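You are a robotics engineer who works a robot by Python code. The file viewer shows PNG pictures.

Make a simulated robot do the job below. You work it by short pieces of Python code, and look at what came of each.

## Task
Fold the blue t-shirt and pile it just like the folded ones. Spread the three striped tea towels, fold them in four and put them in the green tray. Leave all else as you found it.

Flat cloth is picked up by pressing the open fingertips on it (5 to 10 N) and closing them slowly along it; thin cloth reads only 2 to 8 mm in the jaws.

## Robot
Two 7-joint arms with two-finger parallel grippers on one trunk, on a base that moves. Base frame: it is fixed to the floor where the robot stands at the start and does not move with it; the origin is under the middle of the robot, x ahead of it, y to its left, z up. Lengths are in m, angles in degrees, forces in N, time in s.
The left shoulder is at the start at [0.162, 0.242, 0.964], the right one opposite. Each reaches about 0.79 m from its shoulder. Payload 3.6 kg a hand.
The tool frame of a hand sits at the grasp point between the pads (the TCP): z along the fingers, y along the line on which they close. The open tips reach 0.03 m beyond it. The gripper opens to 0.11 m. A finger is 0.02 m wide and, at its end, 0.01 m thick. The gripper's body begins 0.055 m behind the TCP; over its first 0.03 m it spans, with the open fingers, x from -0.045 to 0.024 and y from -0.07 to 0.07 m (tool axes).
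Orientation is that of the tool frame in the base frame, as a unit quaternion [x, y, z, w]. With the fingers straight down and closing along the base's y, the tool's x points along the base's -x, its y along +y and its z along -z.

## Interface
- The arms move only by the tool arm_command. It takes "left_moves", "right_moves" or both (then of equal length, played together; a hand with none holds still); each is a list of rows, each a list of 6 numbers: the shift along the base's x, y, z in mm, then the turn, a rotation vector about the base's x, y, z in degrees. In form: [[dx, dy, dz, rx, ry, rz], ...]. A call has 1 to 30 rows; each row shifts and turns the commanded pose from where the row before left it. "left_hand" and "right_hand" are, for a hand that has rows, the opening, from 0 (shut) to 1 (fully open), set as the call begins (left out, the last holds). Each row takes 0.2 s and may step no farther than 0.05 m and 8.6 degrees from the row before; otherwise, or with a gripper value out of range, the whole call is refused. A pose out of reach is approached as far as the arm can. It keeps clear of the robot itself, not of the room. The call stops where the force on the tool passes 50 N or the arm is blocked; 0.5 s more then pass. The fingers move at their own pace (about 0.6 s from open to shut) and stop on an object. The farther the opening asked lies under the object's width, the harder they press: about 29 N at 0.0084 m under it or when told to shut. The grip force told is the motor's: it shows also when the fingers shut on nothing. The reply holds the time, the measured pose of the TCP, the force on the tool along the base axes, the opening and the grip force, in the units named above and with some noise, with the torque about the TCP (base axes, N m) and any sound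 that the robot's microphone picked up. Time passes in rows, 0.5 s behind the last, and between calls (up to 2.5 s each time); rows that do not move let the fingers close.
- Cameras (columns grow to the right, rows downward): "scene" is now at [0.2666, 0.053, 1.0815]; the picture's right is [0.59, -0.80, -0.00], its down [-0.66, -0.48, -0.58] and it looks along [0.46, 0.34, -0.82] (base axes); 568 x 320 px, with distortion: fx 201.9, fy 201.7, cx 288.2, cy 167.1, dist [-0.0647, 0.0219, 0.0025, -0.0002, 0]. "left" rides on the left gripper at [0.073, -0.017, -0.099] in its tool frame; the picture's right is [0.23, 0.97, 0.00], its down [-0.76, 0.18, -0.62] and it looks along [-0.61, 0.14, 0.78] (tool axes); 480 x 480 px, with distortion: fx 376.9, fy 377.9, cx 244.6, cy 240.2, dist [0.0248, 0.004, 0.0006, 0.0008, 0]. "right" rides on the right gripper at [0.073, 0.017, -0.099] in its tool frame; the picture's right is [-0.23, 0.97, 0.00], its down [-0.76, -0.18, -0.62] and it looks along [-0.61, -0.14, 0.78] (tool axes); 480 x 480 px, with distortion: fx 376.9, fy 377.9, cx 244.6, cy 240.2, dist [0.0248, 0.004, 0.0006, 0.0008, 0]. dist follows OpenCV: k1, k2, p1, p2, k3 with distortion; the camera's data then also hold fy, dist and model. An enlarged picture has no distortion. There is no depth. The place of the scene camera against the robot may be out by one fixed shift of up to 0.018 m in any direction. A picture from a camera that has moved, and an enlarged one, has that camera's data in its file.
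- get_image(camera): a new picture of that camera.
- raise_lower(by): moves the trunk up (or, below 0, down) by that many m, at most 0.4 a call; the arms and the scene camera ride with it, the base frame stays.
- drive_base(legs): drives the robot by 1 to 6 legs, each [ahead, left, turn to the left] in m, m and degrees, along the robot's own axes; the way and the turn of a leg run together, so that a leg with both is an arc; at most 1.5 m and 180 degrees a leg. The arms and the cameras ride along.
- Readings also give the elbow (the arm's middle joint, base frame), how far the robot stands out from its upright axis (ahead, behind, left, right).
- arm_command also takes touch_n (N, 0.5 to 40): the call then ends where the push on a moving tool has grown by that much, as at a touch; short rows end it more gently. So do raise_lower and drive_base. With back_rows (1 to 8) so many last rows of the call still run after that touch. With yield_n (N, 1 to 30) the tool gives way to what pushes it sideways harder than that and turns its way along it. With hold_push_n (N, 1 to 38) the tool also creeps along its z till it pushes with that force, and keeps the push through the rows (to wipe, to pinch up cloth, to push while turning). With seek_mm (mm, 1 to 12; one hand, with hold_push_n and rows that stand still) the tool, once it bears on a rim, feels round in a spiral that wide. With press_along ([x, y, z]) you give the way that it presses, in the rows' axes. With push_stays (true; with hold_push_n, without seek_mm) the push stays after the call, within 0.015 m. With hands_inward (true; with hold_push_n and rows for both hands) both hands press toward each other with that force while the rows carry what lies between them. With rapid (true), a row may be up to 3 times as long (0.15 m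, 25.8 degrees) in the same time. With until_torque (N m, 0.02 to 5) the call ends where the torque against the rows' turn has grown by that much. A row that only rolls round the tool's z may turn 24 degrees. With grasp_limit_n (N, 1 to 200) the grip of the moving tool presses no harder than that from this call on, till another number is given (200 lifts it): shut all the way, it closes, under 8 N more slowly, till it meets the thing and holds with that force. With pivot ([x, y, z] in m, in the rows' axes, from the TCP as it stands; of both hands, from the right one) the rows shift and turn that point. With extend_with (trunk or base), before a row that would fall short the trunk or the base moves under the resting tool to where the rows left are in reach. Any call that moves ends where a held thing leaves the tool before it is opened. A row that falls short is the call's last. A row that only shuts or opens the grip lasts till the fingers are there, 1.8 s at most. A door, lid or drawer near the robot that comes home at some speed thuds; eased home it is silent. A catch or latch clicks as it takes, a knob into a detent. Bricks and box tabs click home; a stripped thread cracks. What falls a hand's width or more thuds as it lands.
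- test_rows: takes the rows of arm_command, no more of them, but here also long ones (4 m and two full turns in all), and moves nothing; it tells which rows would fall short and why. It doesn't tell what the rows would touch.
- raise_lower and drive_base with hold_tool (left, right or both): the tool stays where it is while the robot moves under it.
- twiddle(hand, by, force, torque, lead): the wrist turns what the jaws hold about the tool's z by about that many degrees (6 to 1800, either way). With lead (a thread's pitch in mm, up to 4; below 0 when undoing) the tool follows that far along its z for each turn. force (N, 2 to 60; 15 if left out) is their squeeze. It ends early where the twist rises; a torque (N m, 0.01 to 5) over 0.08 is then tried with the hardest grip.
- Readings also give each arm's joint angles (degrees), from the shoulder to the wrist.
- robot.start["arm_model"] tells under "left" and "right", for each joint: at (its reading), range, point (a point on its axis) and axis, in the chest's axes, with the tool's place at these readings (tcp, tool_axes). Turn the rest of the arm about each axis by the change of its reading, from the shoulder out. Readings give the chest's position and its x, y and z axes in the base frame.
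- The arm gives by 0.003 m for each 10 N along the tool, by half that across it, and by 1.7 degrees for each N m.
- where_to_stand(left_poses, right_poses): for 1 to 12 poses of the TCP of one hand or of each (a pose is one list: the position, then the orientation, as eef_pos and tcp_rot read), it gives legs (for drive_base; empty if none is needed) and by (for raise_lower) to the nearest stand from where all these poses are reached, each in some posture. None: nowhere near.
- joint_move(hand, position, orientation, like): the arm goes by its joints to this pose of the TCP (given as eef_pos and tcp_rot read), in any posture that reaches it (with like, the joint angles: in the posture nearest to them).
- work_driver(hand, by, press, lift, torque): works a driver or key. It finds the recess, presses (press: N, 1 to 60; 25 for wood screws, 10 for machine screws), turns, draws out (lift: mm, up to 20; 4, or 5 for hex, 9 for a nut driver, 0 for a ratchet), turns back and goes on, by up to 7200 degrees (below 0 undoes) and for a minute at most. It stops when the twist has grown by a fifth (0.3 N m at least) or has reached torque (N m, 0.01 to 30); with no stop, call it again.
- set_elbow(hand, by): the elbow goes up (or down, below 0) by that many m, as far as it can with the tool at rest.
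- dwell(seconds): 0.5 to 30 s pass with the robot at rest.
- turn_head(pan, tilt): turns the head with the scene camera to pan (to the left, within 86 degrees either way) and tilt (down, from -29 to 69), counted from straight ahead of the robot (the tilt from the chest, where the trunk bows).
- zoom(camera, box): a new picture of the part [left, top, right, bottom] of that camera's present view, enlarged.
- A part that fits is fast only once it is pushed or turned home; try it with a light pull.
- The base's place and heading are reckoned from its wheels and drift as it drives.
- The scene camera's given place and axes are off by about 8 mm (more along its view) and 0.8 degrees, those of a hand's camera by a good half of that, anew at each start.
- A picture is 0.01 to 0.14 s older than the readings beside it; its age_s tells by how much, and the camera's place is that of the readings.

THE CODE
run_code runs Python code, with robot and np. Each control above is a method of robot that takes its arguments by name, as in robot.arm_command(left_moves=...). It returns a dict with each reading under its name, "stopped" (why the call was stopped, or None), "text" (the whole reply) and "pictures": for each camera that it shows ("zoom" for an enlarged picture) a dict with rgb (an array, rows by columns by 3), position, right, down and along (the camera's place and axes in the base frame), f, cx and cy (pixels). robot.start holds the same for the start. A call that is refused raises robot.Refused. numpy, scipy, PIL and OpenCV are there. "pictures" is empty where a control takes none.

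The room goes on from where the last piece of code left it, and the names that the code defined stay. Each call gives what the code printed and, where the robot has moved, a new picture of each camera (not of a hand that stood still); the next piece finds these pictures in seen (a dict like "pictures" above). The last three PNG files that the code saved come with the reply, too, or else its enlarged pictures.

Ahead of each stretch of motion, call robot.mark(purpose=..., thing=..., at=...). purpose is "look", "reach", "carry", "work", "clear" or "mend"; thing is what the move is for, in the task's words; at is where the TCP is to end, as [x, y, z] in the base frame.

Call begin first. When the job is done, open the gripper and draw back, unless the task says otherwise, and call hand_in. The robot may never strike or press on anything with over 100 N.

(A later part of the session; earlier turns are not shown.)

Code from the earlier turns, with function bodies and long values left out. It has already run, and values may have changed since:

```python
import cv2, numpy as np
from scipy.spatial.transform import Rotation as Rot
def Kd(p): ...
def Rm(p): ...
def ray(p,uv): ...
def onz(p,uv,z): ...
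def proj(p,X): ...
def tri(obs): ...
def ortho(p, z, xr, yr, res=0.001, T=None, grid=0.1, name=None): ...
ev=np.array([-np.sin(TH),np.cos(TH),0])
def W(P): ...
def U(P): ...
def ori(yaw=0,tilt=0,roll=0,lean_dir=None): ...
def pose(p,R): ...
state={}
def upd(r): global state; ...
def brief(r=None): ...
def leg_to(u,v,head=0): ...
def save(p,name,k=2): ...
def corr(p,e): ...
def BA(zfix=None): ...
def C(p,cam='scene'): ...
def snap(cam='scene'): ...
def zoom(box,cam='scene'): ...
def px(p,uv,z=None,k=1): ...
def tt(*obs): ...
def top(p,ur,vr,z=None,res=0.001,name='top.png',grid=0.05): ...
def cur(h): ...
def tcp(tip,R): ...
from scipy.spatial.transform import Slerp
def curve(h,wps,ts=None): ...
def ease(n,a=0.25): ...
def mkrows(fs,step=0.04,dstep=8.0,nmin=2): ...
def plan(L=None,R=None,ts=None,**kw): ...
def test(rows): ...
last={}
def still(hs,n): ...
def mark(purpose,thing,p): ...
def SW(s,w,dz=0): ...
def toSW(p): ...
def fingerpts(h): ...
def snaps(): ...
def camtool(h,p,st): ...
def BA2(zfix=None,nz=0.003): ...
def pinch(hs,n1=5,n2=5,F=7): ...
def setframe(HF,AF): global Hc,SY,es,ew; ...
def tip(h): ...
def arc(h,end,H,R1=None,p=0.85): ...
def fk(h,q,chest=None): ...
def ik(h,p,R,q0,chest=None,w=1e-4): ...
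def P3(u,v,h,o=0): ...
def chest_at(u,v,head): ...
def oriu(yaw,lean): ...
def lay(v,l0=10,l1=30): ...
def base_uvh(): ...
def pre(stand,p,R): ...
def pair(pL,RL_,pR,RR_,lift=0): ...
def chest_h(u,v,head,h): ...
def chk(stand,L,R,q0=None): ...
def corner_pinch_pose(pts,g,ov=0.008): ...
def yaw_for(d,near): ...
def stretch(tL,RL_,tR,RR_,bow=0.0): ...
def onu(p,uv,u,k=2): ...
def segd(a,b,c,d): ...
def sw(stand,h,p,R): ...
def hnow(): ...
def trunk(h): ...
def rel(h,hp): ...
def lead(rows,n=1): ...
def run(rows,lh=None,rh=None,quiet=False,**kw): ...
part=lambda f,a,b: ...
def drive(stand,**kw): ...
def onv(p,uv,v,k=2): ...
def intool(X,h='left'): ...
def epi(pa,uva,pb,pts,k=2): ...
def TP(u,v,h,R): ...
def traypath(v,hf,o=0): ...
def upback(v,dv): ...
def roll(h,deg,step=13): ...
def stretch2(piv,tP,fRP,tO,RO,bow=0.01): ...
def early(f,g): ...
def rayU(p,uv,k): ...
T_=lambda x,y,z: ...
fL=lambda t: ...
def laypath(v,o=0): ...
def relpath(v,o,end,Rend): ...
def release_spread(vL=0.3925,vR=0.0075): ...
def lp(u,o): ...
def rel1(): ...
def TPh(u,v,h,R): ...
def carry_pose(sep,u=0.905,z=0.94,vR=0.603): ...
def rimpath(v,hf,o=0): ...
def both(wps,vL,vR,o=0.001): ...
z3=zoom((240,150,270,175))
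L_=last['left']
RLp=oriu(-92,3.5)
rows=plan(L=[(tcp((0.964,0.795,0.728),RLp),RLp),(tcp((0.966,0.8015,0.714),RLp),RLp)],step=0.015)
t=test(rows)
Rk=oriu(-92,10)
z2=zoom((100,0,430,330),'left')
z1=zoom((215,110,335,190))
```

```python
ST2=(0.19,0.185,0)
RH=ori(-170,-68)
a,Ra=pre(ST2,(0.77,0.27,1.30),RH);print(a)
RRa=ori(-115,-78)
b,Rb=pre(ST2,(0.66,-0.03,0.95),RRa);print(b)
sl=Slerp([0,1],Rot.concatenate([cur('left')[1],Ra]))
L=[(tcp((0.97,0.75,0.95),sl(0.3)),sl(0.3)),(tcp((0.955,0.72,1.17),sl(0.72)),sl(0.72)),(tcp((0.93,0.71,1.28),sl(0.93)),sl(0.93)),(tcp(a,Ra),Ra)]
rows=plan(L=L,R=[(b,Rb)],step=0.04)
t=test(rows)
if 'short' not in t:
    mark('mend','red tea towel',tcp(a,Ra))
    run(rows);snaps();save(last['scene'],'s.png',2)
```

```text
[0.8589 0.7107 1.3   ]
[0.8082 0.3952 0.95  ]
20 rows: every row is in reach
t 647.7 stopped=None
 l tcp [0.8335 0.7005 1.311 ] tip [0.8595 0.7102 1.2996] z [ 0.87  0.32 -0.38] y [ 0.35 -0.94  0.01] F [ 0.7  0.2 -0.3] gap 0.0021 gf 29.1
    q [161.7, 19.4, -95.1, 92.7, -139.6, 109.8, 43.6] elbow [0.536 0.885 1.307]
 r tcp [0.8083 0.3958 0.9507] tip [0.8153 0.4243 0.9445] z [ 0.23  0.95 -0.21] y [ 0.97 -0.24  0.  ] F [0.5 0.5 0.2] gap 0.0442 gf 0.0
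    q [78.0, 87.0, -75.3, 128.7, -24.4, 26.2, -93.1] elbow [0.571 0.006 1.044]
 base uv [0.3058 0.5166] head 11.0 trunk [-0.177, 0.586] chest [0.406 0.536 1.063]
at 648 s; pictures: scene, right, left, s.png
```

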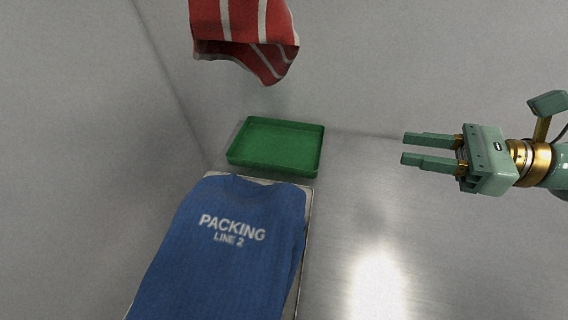

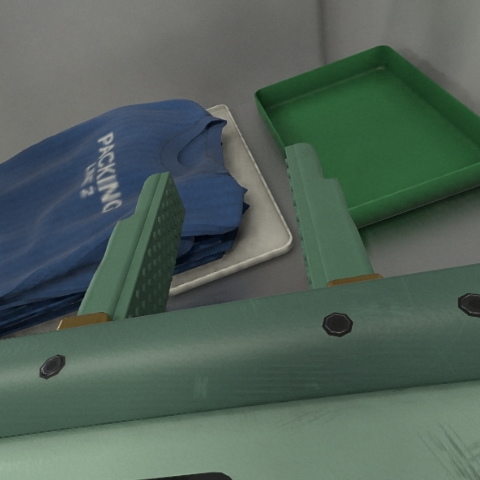

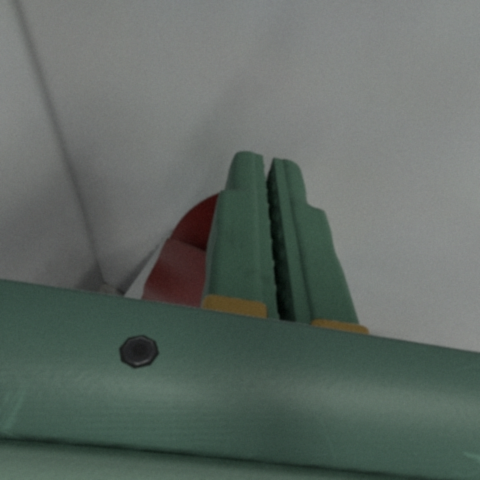

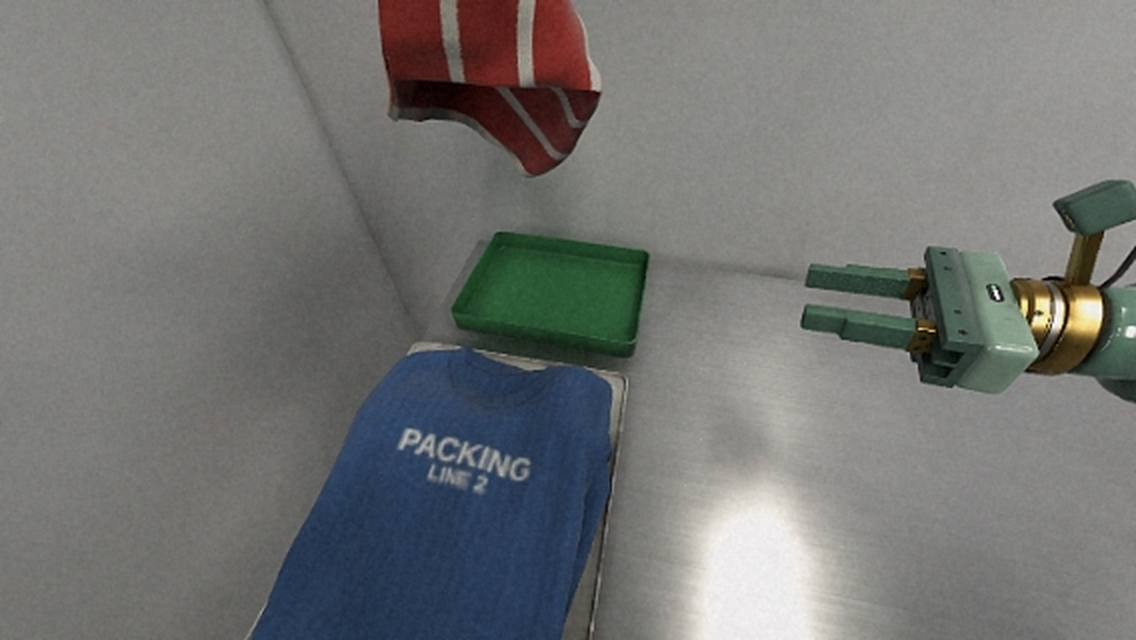

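```python
drive(ST2)
upd(robot.turn_head(pan=0,tilt=25));brief();snaps();save(last['scene'],'s.png',2)
```

```text
drive [ 0.193  0.194 -0.3  ] None
t 654.7 stopped=None
 l tcp [0.7441 0.2711 1.3111] tip [0.7715 0.2757 1.2997] z [ 0.91  0.15 -0.38] y [ 0.17 -0.99  0.01] F [ 0.6  0.2 -0.5] gap 0.0021 gf 29.1
    q [161.7, 19.4, -95.1, 92.7, -139.6, 109.8, 43.6] elbow [0.487 0.509 1.307]
 r tcp [ 0.661  -0.0228  0.9509] tip [0.6733 0.0038 0.9447] z [ 0.41  0.89 -0.21] y [ 0.91 -0.42  0.  ] F [0.5 0.5 0.4] gap 0.0442 gf 0.0
    q [78.0, 87.0, -75.3, 128.7, -24.5, 26.2, -93.0] elbow [ 0.353 -0.36   1.044]
 base uv [0.1932 0.1947] head -0.3 trunk [-0.177, 0.586] chest [0.293 0.191 1.063]
at 655 s; pictures: scene, right, left, s.png
```

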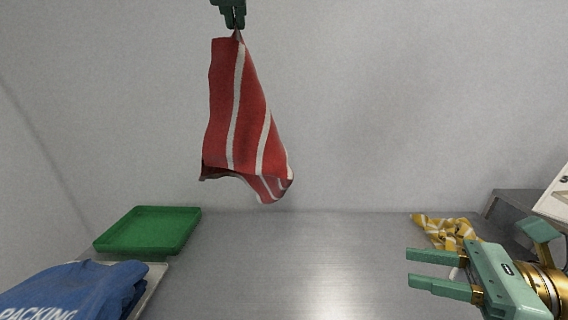

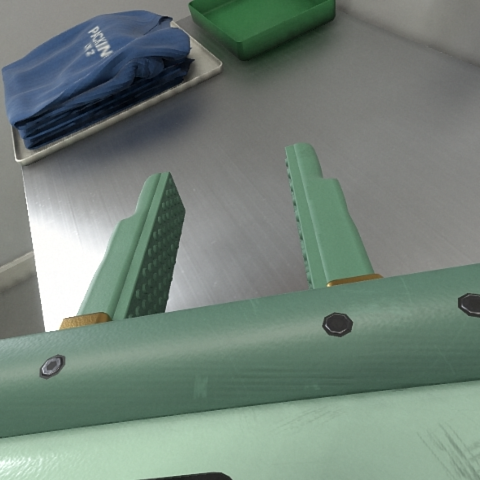

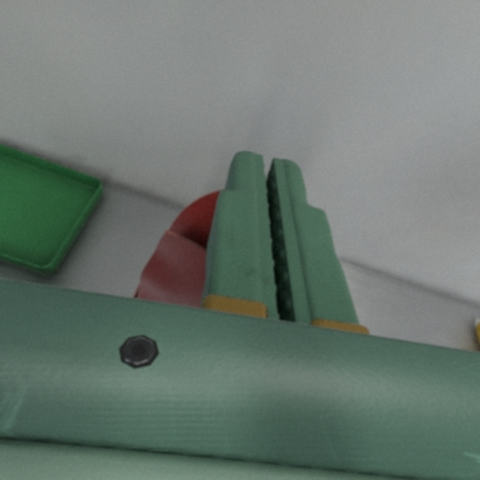

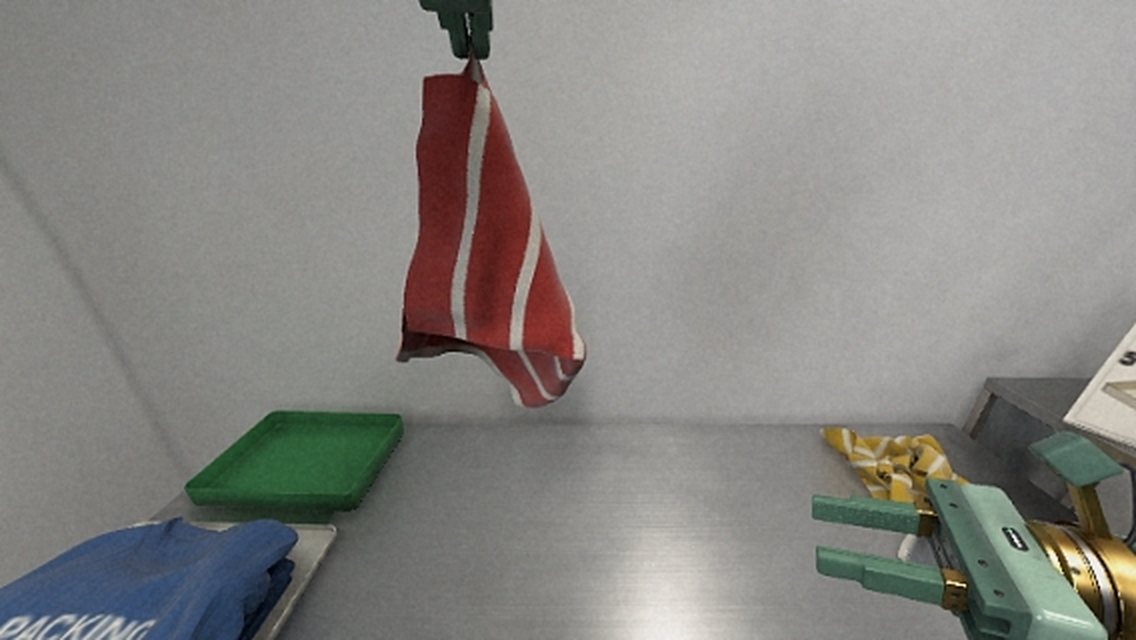

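```python
z1=zoom((190,0,280,80));save(z1,'z1.png',2)
qr=state['right_joint angles'];ql=state['left_joint angles']
for (u,v,z) in[(0.83,0.42,1.10),(0.82,0.36,1.10),(0.80,0.40,1.08)]:
    for yaw,tl in[(-90,-55),(-75,-50),(-60,-45)]:
        R_=ori(yaw,tl);q,e=ik('left',tcp((u,v,z),R_),R_,ql);pts=fk('left',q)[2];print('L',(u,v,z),yaw,tl,q.round(0),round(e,4),'el',pts[3].round(2),'wr',pts[5].round(2))
    for az in(10,25,40):
        R_=ori(az-180,-80);q,e=ik('right',tcp((u-0.03,v,z-0.03),R_),R_,qr);pts=fk('right',q)[2];print('R',az,q.round(0),round(e,4),'el',pts[3].round(2),'wr',pts[5].round(2))
```

```text
L (0.83, 0.42, 1.1) -90 -55 [ 141.   -6. -138.   45. -142.  151.   50.] 0.0 el [0.58 0.38 1.22] wr [0.83 0.24 1.23]
L (0.83, 0.42, 1.1) -75 -50 [ 137.   -9. -147.   30. -143.  164.   40.] 0.021 el [0.59 0.37 1.19] wr [0.85 0.26 1.24]
L (0.83, 0.42, 1.1) -60 -45 [ 139.   -4. -147.   35. -133.  164.   56.] 0.0542 el [0.59 0.39 1.21] wr [0.86 0.3  1.24]
R 10 [ 106.  -23.  -80.   74.   41. -107.  -66.] 0.0 el [0.59 0.1  1.06] wr [0.59 0.38 1.11]
R 25 [ 88. -18. -64.  85.  24. -91. -96.] 0.0 el [0.59 0.07 0.98] wr [0.6  0.33 1.11]
R 40 [107.  -3. -82.  90.  37. -66. -89.] 0.0 el [ 0.62 -0.01  1.07] wr [0.63 0.28 1.11]
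L (0.82, 0.36, 1.1) -90 -55 [ 139.  -16. -145.   33. -141.  159.   41.] 0.0 el [0.57 0.33 1.2 ] wr [0.82 0.18 1.23]
L (0.82, 0.36, 1.1) -75 -50 [ 140.  -14. -147.   34. -136.  164.   47.] 0.0357 el [0.58 0.34 1.2 ] wr [0.83 0.21 1.23]
L (0.82, 0.36, 1.1) -60 -45 [ 141.   -9. -147.   37. -126.  164.   62.] 0.0644 el [0.58 0.37 1.21] wr [0.84 0.24 1.24]
R 10 [  77.  -23.  -57.   92.   14. -111.  -95.] 0.0 el [0.56 0.09 0.94] wr [0.58 0.32 1.11]
R 25 [ 92.  -5. -68. 100.  34. -98. -88.] 0.0 el [0.61 0.   0.99] wr [0.59 0.27 1.11]
R 40 [110.   8. -85. 104.  39. -67. -84.] 0.0 el [ 0.62 -0.07  1.08] wr [0.62 0.22 1.11]
L (0.8, 0.4, 1.08) -90 -55 [ 144.   -4. -136.   58. -139.  152.   60.] 0.0 el [0.57 0.39 1.23] wr [0.8  0.22 1.21]
L (0.8, 0.4, 1.08) -75 -50 [ 141.   -9. -147.   41. -136.  164.   49.] 0.0065 el [0.58 0.37 1.21] wr [0.84 0.24 1.22]
L (0.8, 0.4, 1.08) -60 -45 [ 142.   -5. -147.   42. -127.  164.   63.] 0.0359 el [0.58 0.39 1.22] wr [0.84 0.27 1.23]
R 10 [  87.  -23.  -70.   85.   26. -116.  -76.] 0.0 el [0.58 0.1  0.98] wr [0.56 0.36 1.09]
R 25 [  78.  -17.  -62.   96.   19.  -97. -100.] 0.0 el [0.57 0.07 0.93] wr [0.57 0.31 1.09]
R 40 [102.   0. -81. 101.  35. -74. -86.] 0.0 el [ 0.62 -0.02  1.04] wr [0.6  0.26 1.09]
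at 656 s; pictures: z1.png
```

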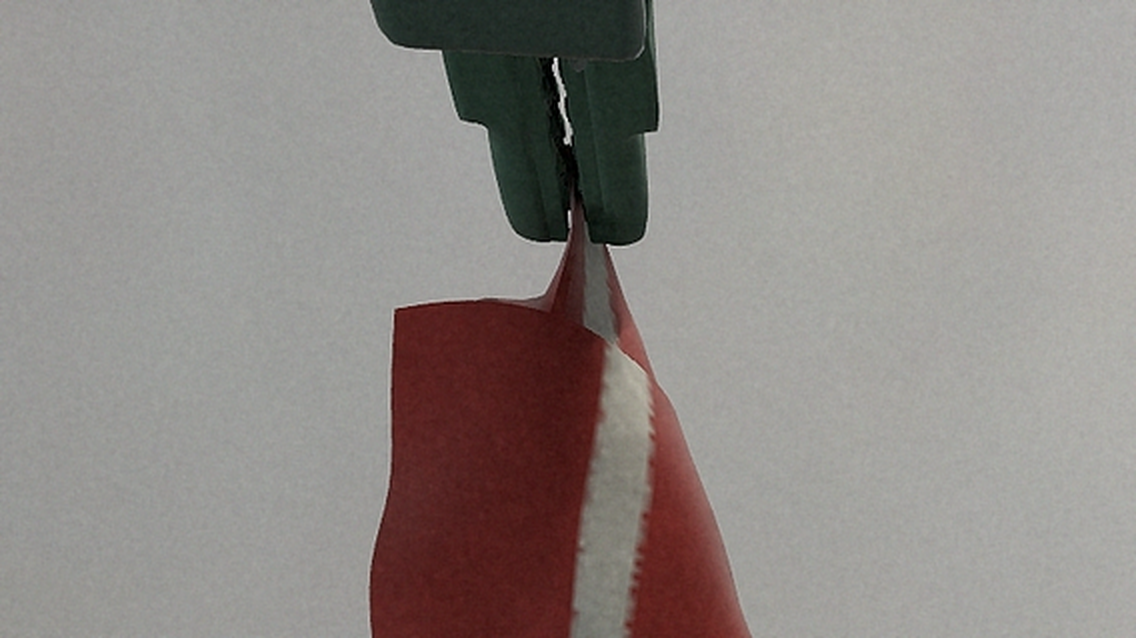

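```python
RH=ori(-85,-38)
RRa=ori(35-180,-80)
pR=tcp((0.70,0.27,1.03),RRa)
rows=plan(L=[(tcp((0.825,0.41,1.075),RH),RH)],R=[(pR,RRa)],step=0.025,dstep=6)
t=test(rows)
if 'short' not in t:
    mark('mend','red tea towel',tcp((0.79,0.41,1.05),RRa))
    run(rows);snaps();save(last['scene'],'s.png',2);save(last['right'],'r.png',1.5)
```

```text
19 rows: right hand would fall short: row 10, 12 (row 10: joint 4 at its end (1 is at the shoulder); short by 0.019 m and 2.0 degrees; another posture of the arm reaches the last pose; with extend_with the robot looks for a place from which the rows are in reach)
at 656 s; pictures: scene
```

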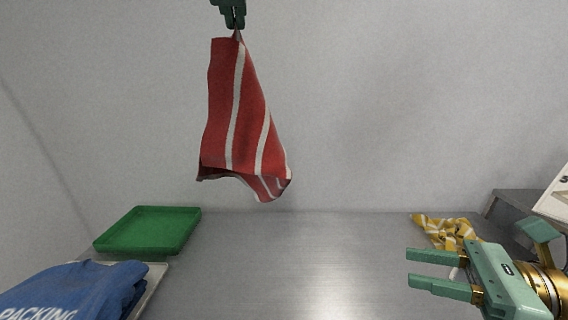

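```python
RRa=ori(42-180,-80)
pR=tcp((0.725,0.27,1.03),RRa)
rows=plan(L=[(tcp((0.825,0.41,1.075),RH),RH)],R=[(np.array([0.71,0.12,0.99]),ori(60-180,-79)),(pR,RRa)],step=0.025,dstep=6)
t=test(rows)
if 'short' not in t:
    mark('mend','red tea towel',tcp((0.79,0.41,1.05),RRa))
    run(rows);snaps();save(last['scene'],'s.png',2);save(last['right'],'r.png',1.5)
```

```text
19 rows: every row is in reach
t 660.6 stopped=None
 l tcp [0.8258 0.3911 1.0981] tip [0.8242 0.4096 1.0745] z [-0.05  0.61 -0.79] y [ 1.    0.08 -0.  ] F [-0.   0.7 -0.8] gap 0.0021 gf 28.8
    q [140.3, 0.2, -130.1, 44.0, -133.2, 149.3, 58.3] elbow [0.582 0.411 1.217]
 r tcp [0.7032 0.2487 1.0356] tip [0.7252 0.2684 1.0304] z [ 0.73  0.66 -0.17] y [ 0.67 -0.74  0.01] F [0.4 0.2 0.3] gap 0.0442 gf 0.1
    q [143.2, 16.7, -122.0, 130.2, 23.5, -65.8, -35.8] elbow [ 0.565 -0.117  1.229]
 base uv [0.1932 0.1947] head -0.3 trunk [-0.177, 0.586] chest [0.294 0.191 1.063]
at 661 s; pictures: scene, right, left, s.png, r.png
```

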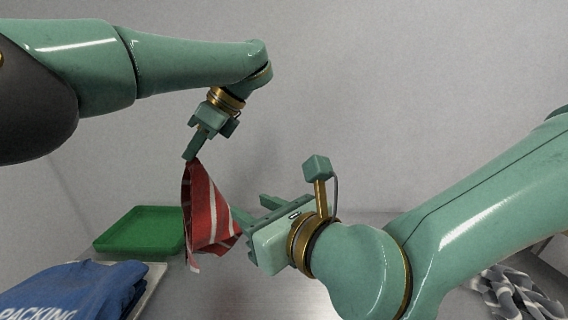

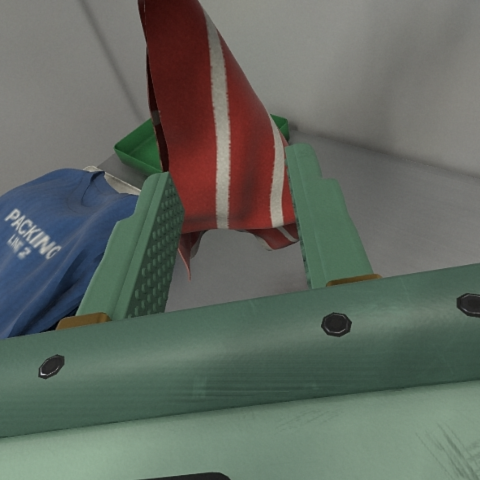

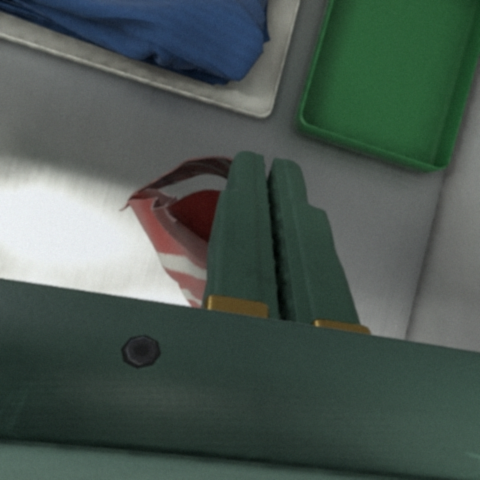

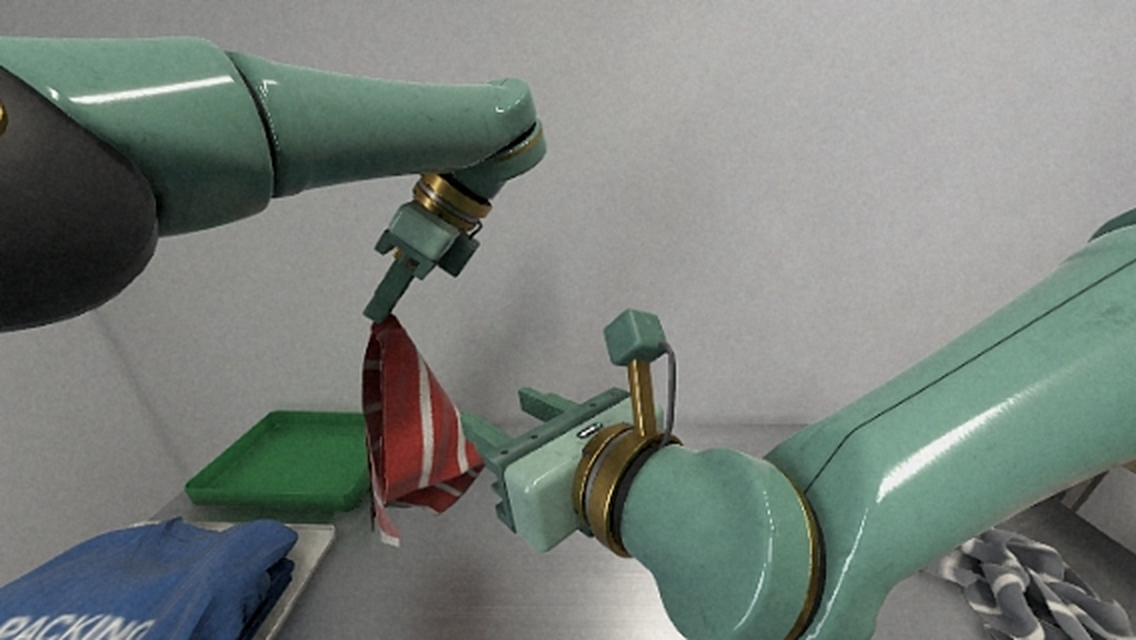

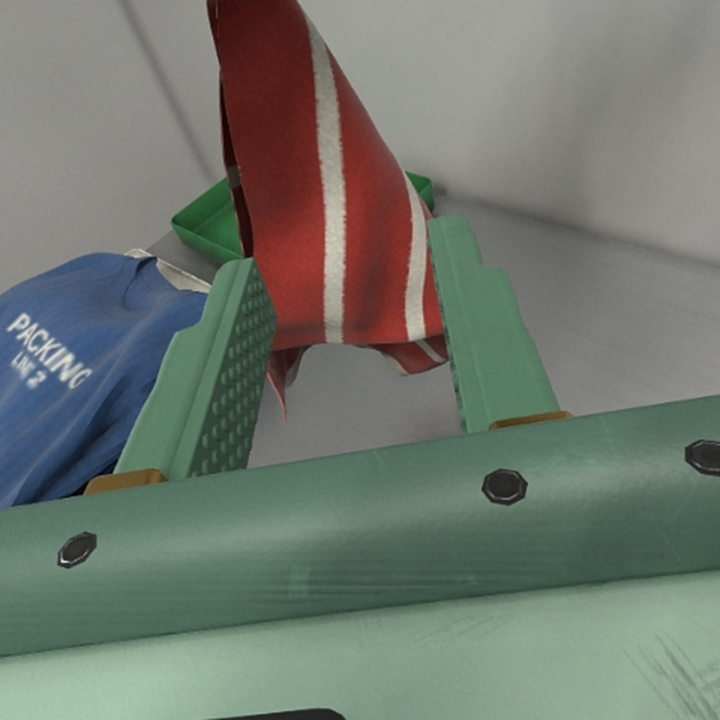

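```python
z1=zoom((165,140,225,200));save(z1,'z1.png',2)
z2=zoom((100,120,260,280),'left');save(z2,'z2.png',1.6)
z3=zoom((170,140,260,280));save(z3,'z3.png',2)
```

```text
at 661 s; pictures: z1.png, z2.png, z3.png
```

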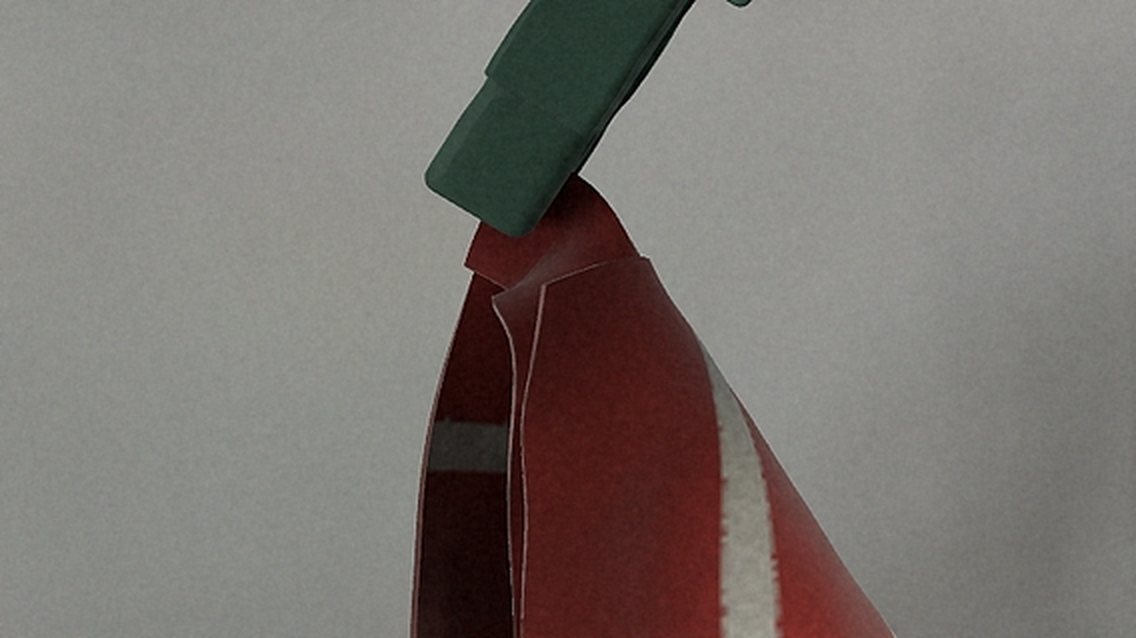

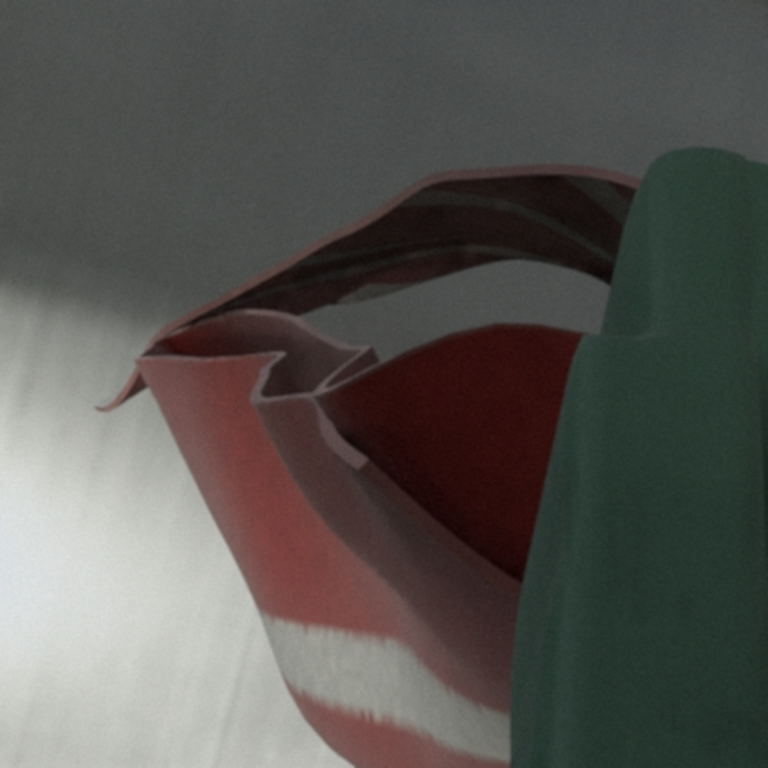

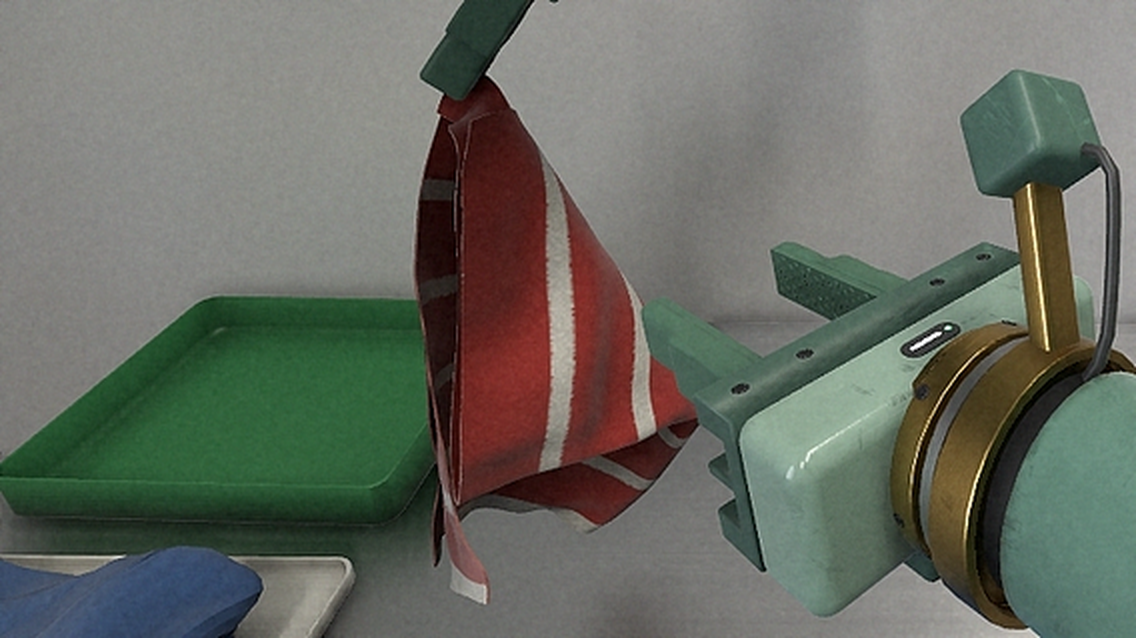

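```python
z1=zoom((180,235,230,280));save(z1,'z1.png',2)
z2=zoom((150,210,250,300),'right');save(z2,'z2.png',1.6)
snaps()
print(tt((z3,(487,603),2),(last['right'],(285,420),1.5)))
```

```text
(array([0.7377, 0.3959, 0.8442]), array([0.0002, 0.0002]))
at 661 s; pictures: z1.png, z2.png
```

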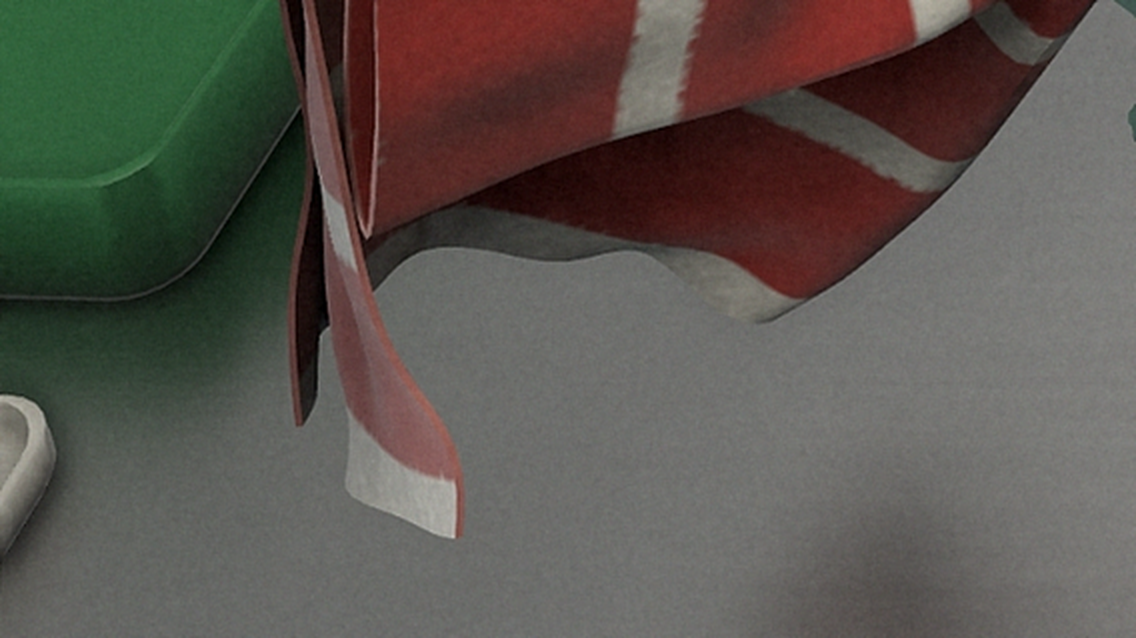

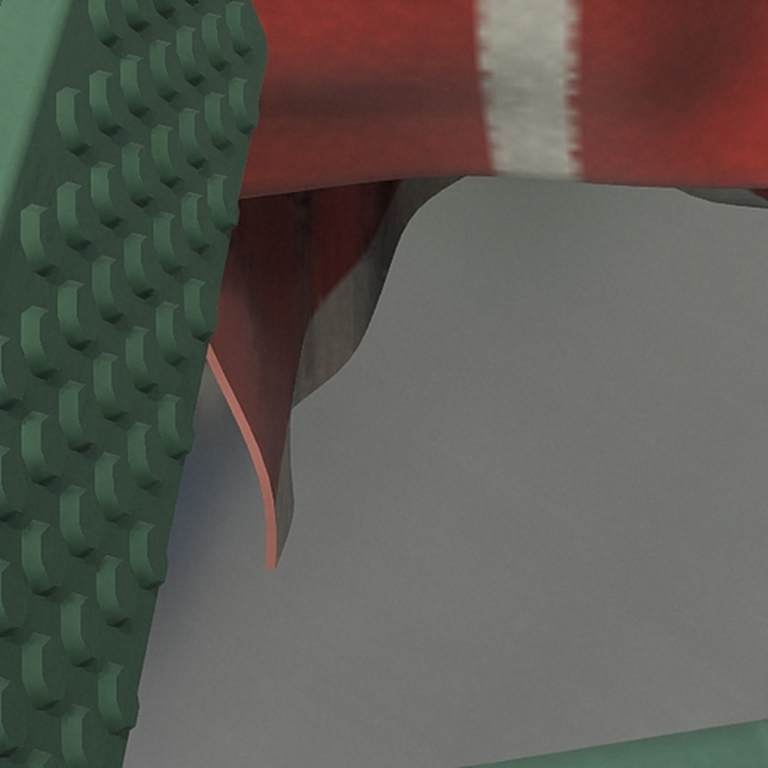

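```python
Cw,_=tt((z1,(460,537),2),(z2,(272,568),1.6));print(Cw,_)
print(tt((z1,(347,490),2),(z2,(293,510),1.6)))
print(tt((z1,(300,425),2),(z2,(295,405),1.6)))
print(epi(z2,(208,347),z1,[(460,480),(400,370),(360,260),(325,100)],k=1.6) if False else '')
RRa=ori(58-180,-78);zr=U(RRa.apply([0,0,1]))
tg=Cw+np.array([0,0,0.012])
p1=tcp(tg-0.055*zr,RRa)
rows=plan(R=[(np.array([0.695,0.275,0.93]),ori(52-180,-79)),(p1,RRa)],step=0.03)
t=test(rows)
if 'short' not in t:
    mark('mend','red tea towel',tcp(tg+0.022*zr,RRa))
    run(rows,rh=0.34);z1=zoom((170,225,250,290));save(z1,'z1.png',2);snaps();save(last['right'],'r.png',1.5)
```

```text
[0.7327 0.3923 0.8522] [0.0013 0.0013]
(array([0.7497, 0.418 , 0.8338]), array([0.0043, 0.0043]))
(array([0.7635, 0.4328, 0.8314]), array([0.0042, 0.0042]))

8 rows: every row is in reach
t 663.1 stopped=None
 l tcp [0.8259 0.3913 1.0981] tip [0.8243 0.4098 1.0745] z [-0.05  0.61 -0.79] y [ 1.    0.08 -0.  ] F [-0.1  0.8 -1. ] gap 0.0021 gf 29.0
    q [139.8, 0.2, -130.0, 44.0, -133.3, 149.1, 58.5] elbow [0.581 0.411 1.217]
 r tcp [0.6887 0.3225 0.8815] tip [0.7042 0.3474 0.8753] z [ 0.52  0.83 -0.21] y [ 0.85 -0.53 -0.01] F [0.3 0.3 0.1] gap 0.0372 gf 0.0
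    q [117.4, 5.6, -128.6, 113.5, -8.3, -58.1, -32.8] elbow [ 0.621 -0.059  1.103]
 base uv [0.1932 0.1947] head -0.3 trunk [-0.177, 0.586] chest [0.293 0.191 1.065]
at 663 s; pictures: scene, right, z1.png, r.png
```

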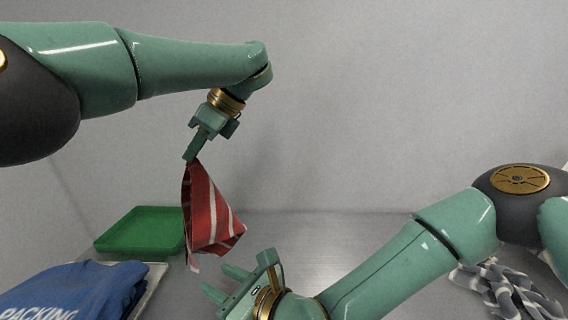

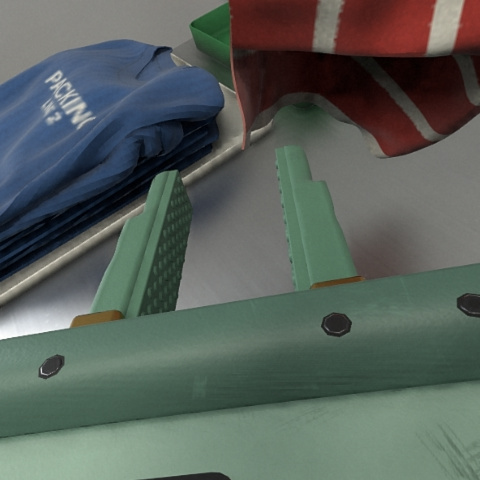

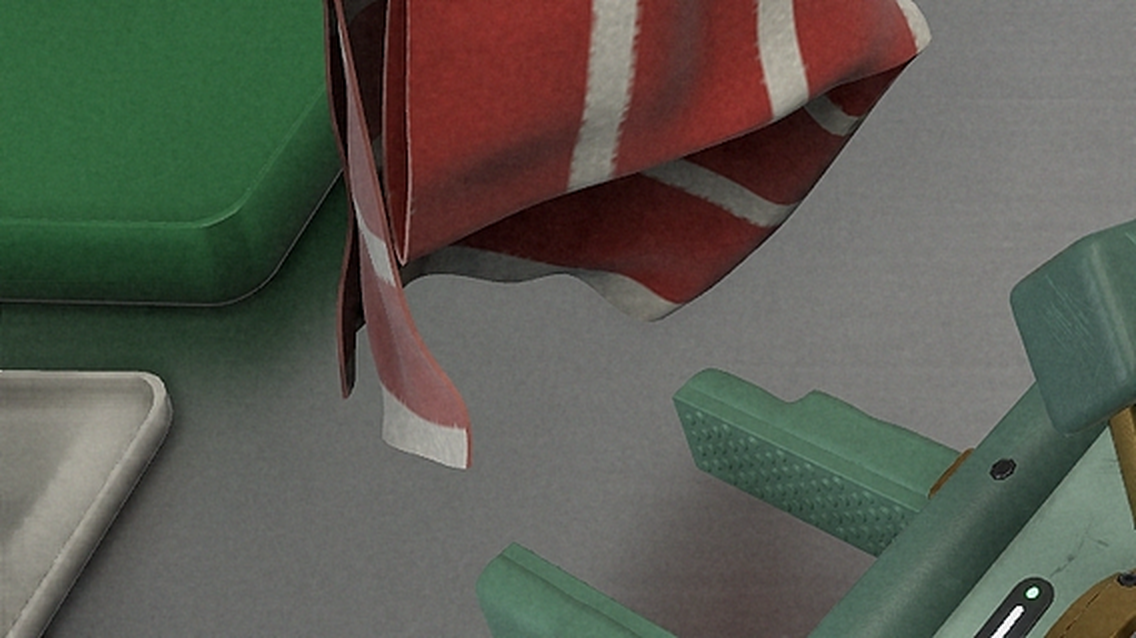

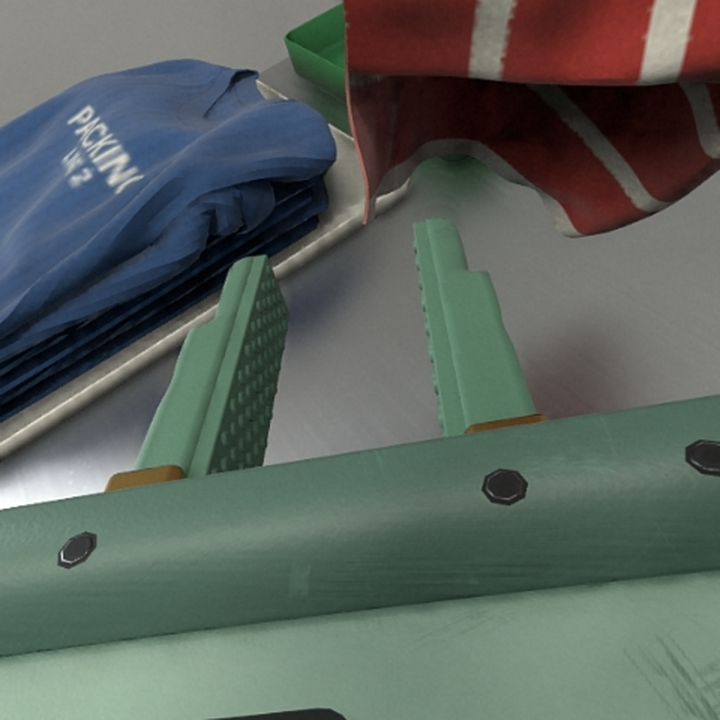

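```python
X,r=tt((z1,(468,467),2),(last['right'],(365,224),1.5));print(X,r,intool(X,'right'))
X2,r=tt((z1,(385,440),2),(last['right'],(374,205),1.5));print(X2,r,intool(X2,'right'))
X3,r=tt((z1,(403,263),2),(last['right'],(351,72),1.5));print(X3,r,intool(X3,'right'))
```

```text
[0.7313 0.3877 0.8521] [0.001 0.001] [-0.0127  0.0019  0.0823]
[0.7525 0.42   0.8322] [0.0014 0.0014] [-0.0242  0.003   0.1242]
[0.748  0.4013 0.8945] [0.0016 0.0016] [0.033  0.0084 0.0935]
at 663 s; pictures: none, as the robot has not moved
```

```python
p0,R_=cur('right')
T_=lambda x,y,z:p0+U(R_.apply([x,y,z]))
run(plan(R=[(T_(-0.003,0.001,0.074),R_)],step=0.02),quiet=True)
run(still(['right'],3),rh=0,grasp_limit_n=25)
print(np.linalg.norm(tip('left')-tip('right')))
z1=zoom((170,225,250,290));save(z1,'z1.png',2)
if state['right_finger_gap']>0.0012:
    tL=np.array([0.80,0.385,1.19]);tR=np.array([0.79,0.16,1.15])
    RLe=ori(-120,-20);RRe=oriu(-90,30)
    sL=Slerp([0,1],Rot.concatenate([cur('left')[1],RLe]))
    fL,fR=stretch2('left',tL,lambda t:sL(float(np.clip(t,0,1))),tR,RRe,bow=0.01)
    rows=plan(L=fL,R=fR,step=0.03,dstep=8)
    t=test(rows)
    for s in np.linspace(0,1,6):
        (a,Ra),(b,Rb)=fL(s),fR(s);print(a.round(3),b.round(3),(a-0.12*U(Ra.apply([0,0,1]))).round(2),(b+U(Rb.apply([0.073,0.017,-0.099]))).round(2))
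```

```text
t 666.3 stopped=None
 l tcp [0.8258 0.3914 1.0982] tip [0.8242 0.4098 1.0746] z [-0.05  0.61 -0.79] y [ 1.    0.08 -0.  ] F [-0.   0.6 -1.1] gap 0.0021 gf 29.7
    q [140.3, 0.2, -130.1, 44.1, -133.2, 149.3, 58.2] elbow [0.581 0.412 1.217]
 r tcp [0.7269 0.3824 0.8636] tip [0.7424 0.4073 0.8574] z [ 0.52  0.83 -0.21] y [ 0.85 -0.53 -0.01] F [0.4 0.3 0.2] gap 0.0018 gf 25.6
    q [113.8, -4.4, -127.6, 95.5, -10.4, -49.6, -31.2] elbow [ 0.621 -0.004  1.08 ]
 base uv [0.1932 0.1947] head -0.3 trunk [-0.177, 0.586] chest [0.294 0.191 1.063]
0.23203950150349453
20 rows: every row is in reach
[0.826 0.391 1.098] [0.727 0.382 0.864] [0.83 0.32 1.19] [0.7  0.3  0.96]
[0.819 0.388 1.104] [0.729 0.318 0.889] [0.82 0.32 1.2 ] [0.7  0.27 1.  ]
[0.813 0.385 1.119] [0.736 0.263 0.935] [0.81 0.32 1.22] [0.71 0.24 1.05]
[0.806 0.382 1.143] [0.746 0.218 1.   ] [0.79 0.33 1.25] [0.72 0.23 1.12]
[0.801 0.379 1.176] [0.759 0.182 1.08 ] [0.78 0.33 1.29] [0.73 0.23 1.19]
[0.795 0.376 1.218] [0.775 0.16  1.176] [0.77 0.34 1.33] [0.74 0.23 1.27]
at 666 s; pictures: scene, right, z1.png
```

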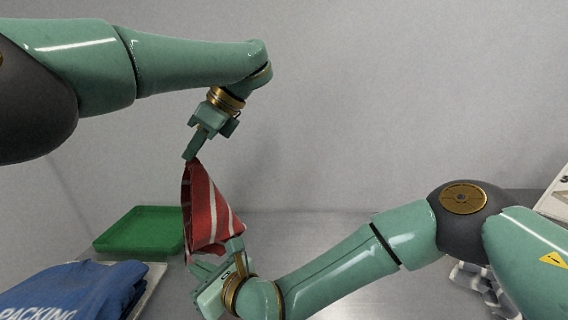

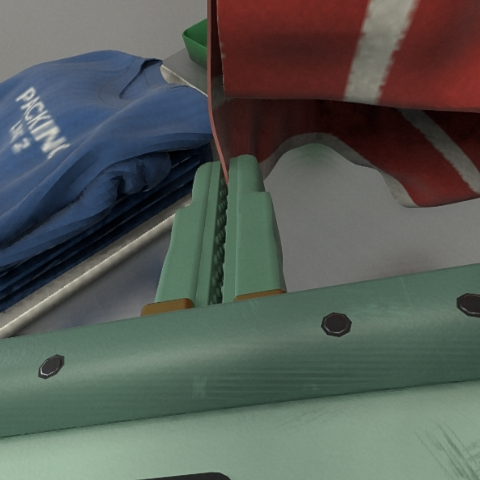

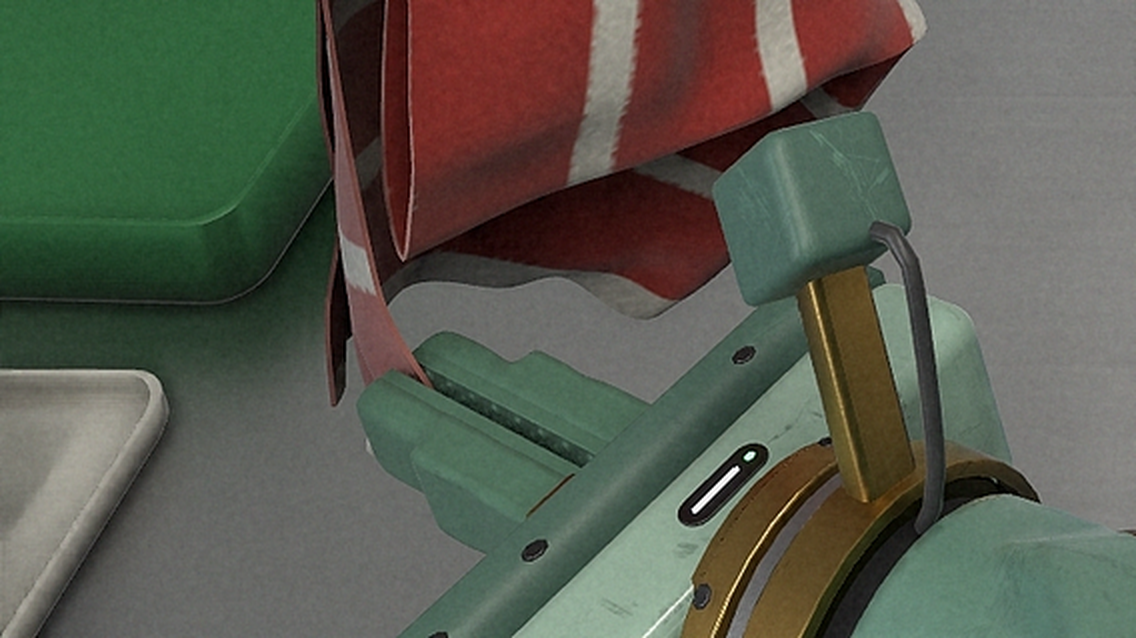

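```python
tL=np.array([0.83,0.385,1.16]);tR=np.array([0.705,0.195,1.12])
print(np.linalg.norm(tL-tR))
RLe=ori(-75,-12);RRe=Rot.from_euler('z',-33,degrees=True)*oriu(-90,15)
sL=Slerp([0,1],Rot.concatenate([cur('left')[1],RLe]))
fL,fR=stretch2('left',tL,lambda t:sL(float(np.clip(t,0,1))),tR,RRe,bow=0.008)
rows=plan(L=fL,R=fR,step=0.03,dstep=8)
t=test(rows)
for s in np.linspace(0,1,6):
    (a,Ra),(b,Rb)=fL(s),fR(s);print(a.round(3),b.round(3),(a-0.12*U(Ra.apply([0,0,1]))).round(2),(b+U(Rb.apply([0.073,0.017,-0.099]))).round(2))
if 'short' not in t:
    mark('mend','red tea towel',tcp(tR,RRe))
    run(rows);snaps();save(last['scene'],'s.png',2)
```

```text
0.23092206477510976
17 rows: left hand would fall short: row 12, 13, 14, 15, 17 (row 12: joint 3, 6 at its end (1 is at the shoulder); short by 0.004 m and 1.0 degrees; no clear posture reaches the last pose from here; it does with the base 0.1 m ahead and 0.0 to the left; it does with the tool turned by [15.0, -25.0, -6.0] degrees about the base axes; with extend_with the robot looks for a place from which the rows are in reach)
[0.826 0.391 1.098] [0.727 0.382 0.864] [0.83 0.32 1.19] [0.7  0.3  0.96]
[0.827 0.389 1.103] [0.708 0.333 0.895] [0.83 0.32 1.2 ] [0.69 0.28 1.01]
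[0.828 0.386 1.115] [0.696 0.29  0.941] [0.84 0.33 1.22] [0.69 0.27 1.06]
[0.83  0.384 1.133] [0.691 0.253 0.999] [0.84 0.34 1.24] [0.7  0.26 1.12]
[0.831 0.381 1.158] [0.691 0.222 1.069] [0.84 0.35 1.27] [0.71 0.26 1.19]
[0.832 0.379 1.189] [0.698 0.199 1.149] [0.84 0.35 1.31] [0.73 0.27 1.25]
at 666 s; pictures: scene
```

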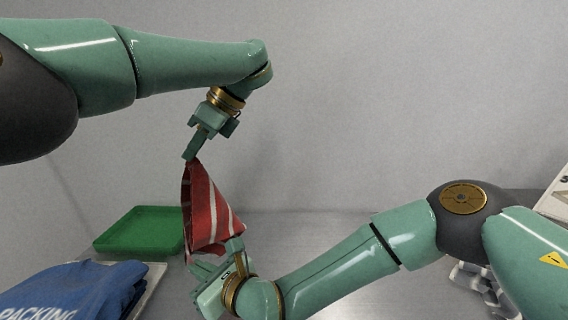

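```python
tL=np.array([0.83,0.40,1.15]);tR=np.array([0.71,0.205,1.115])
print(np.linalg.norm(tL-tR))
RLe=Rot.from_rotvec(-ev*np.radians(22))*ori(-78,-8);RRe=Rot.from_euler('z',-33,degrees=True)*oriu(-90,15)
sL=Slerp([0,1],Rot.concatenate([cur('left')[1],RLe]))
fL,fR=stretch2('left',tL,lambda t:sL(float(np.clip(t,0,1))),tR,RRe,bow=0.008)
rows=plan(L=fL,R=fR,step=0.03,dstep=8)
t=test(rows)
for s in np.linspace(0,1,6):
    (a,Ra),(b,Rb)=fL(s),fR(s);print(a.round(3),b.round(3),(a-0.12*U(Ra.apply([0,0,1]))).round(2),(b+U(Rb.apply([0.073,0.017,-0.099]))).round(2))
if 'short' not in t:
    mark('mend','red tea towel',tcp(tR,RRe))
    run(rows);snaps();save(last['scene'],'s.png',2)
```

```text
0.23162469643800943
16 rows: every row is in reach
[0.826 0.391 1.098] [0.727 0.382 0.864] [0.83 0.32 1.19] [0.7  0.3  0.96]
[0.825 0.392 1.103] [0.709 0.334 0.895] [0.82 0.33 1.21] [0.69 0.28 1.01]
[0.824 0.393 1.114] [0.698 0.293 0.94 ] [0.81 0.34 1.22] [0.69 0.27 1.06]
[0.822 0.394 1.13 ] [0.693 0.257 0.998] [0.8  0.35 1.24] [0.7  0.27 1.12]
[0.821 0.395 1.151] [0.695 0.229 1.066] [0.79 0.37 1.26] [0.71 0.27 1.18]
[0.82  0.396 1.178] [0.703 0.209 1.144] [0.78 0.38 1.29] [0.74 0.28 1.24]
t 671.3 stopped=None
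 l tcp [0.82   0.3964 1.1783] tip [0.8302 0.4005 1.1504] z [ 0.34  0.14 -0.93] y [0.91 0.21 0.36] F [ 0.  -0.2 -0.6] gap 0.0021 gf 29.2
    q [142.0, 24.6, -93.5, 65.3, -131.9, 130.9, 94.7] elbow [0.553 0.536 1.23 ]
 r tcp [0.7043 0.21   1.1443] tip [0.7107 0.2056 1.1153] z [ 0.21 -0.15 -0.97] y [ 0.81 -0.52  0.26] F [ 0.6  1.1 -0.3] gap 0.0018 gf 24.7
    q [145.5, -0.3, -92.6, 68.7, 161.9, -132.7, -120.1] elbow [ 0.554 -0.02   1.254]
 base uv [0.1932 0.1947] head -0.3 trunk [-0.177, 0.586] chest [0.293 0.191 1.063]
at 671 s; pictures: scene, right, left, s.png
```

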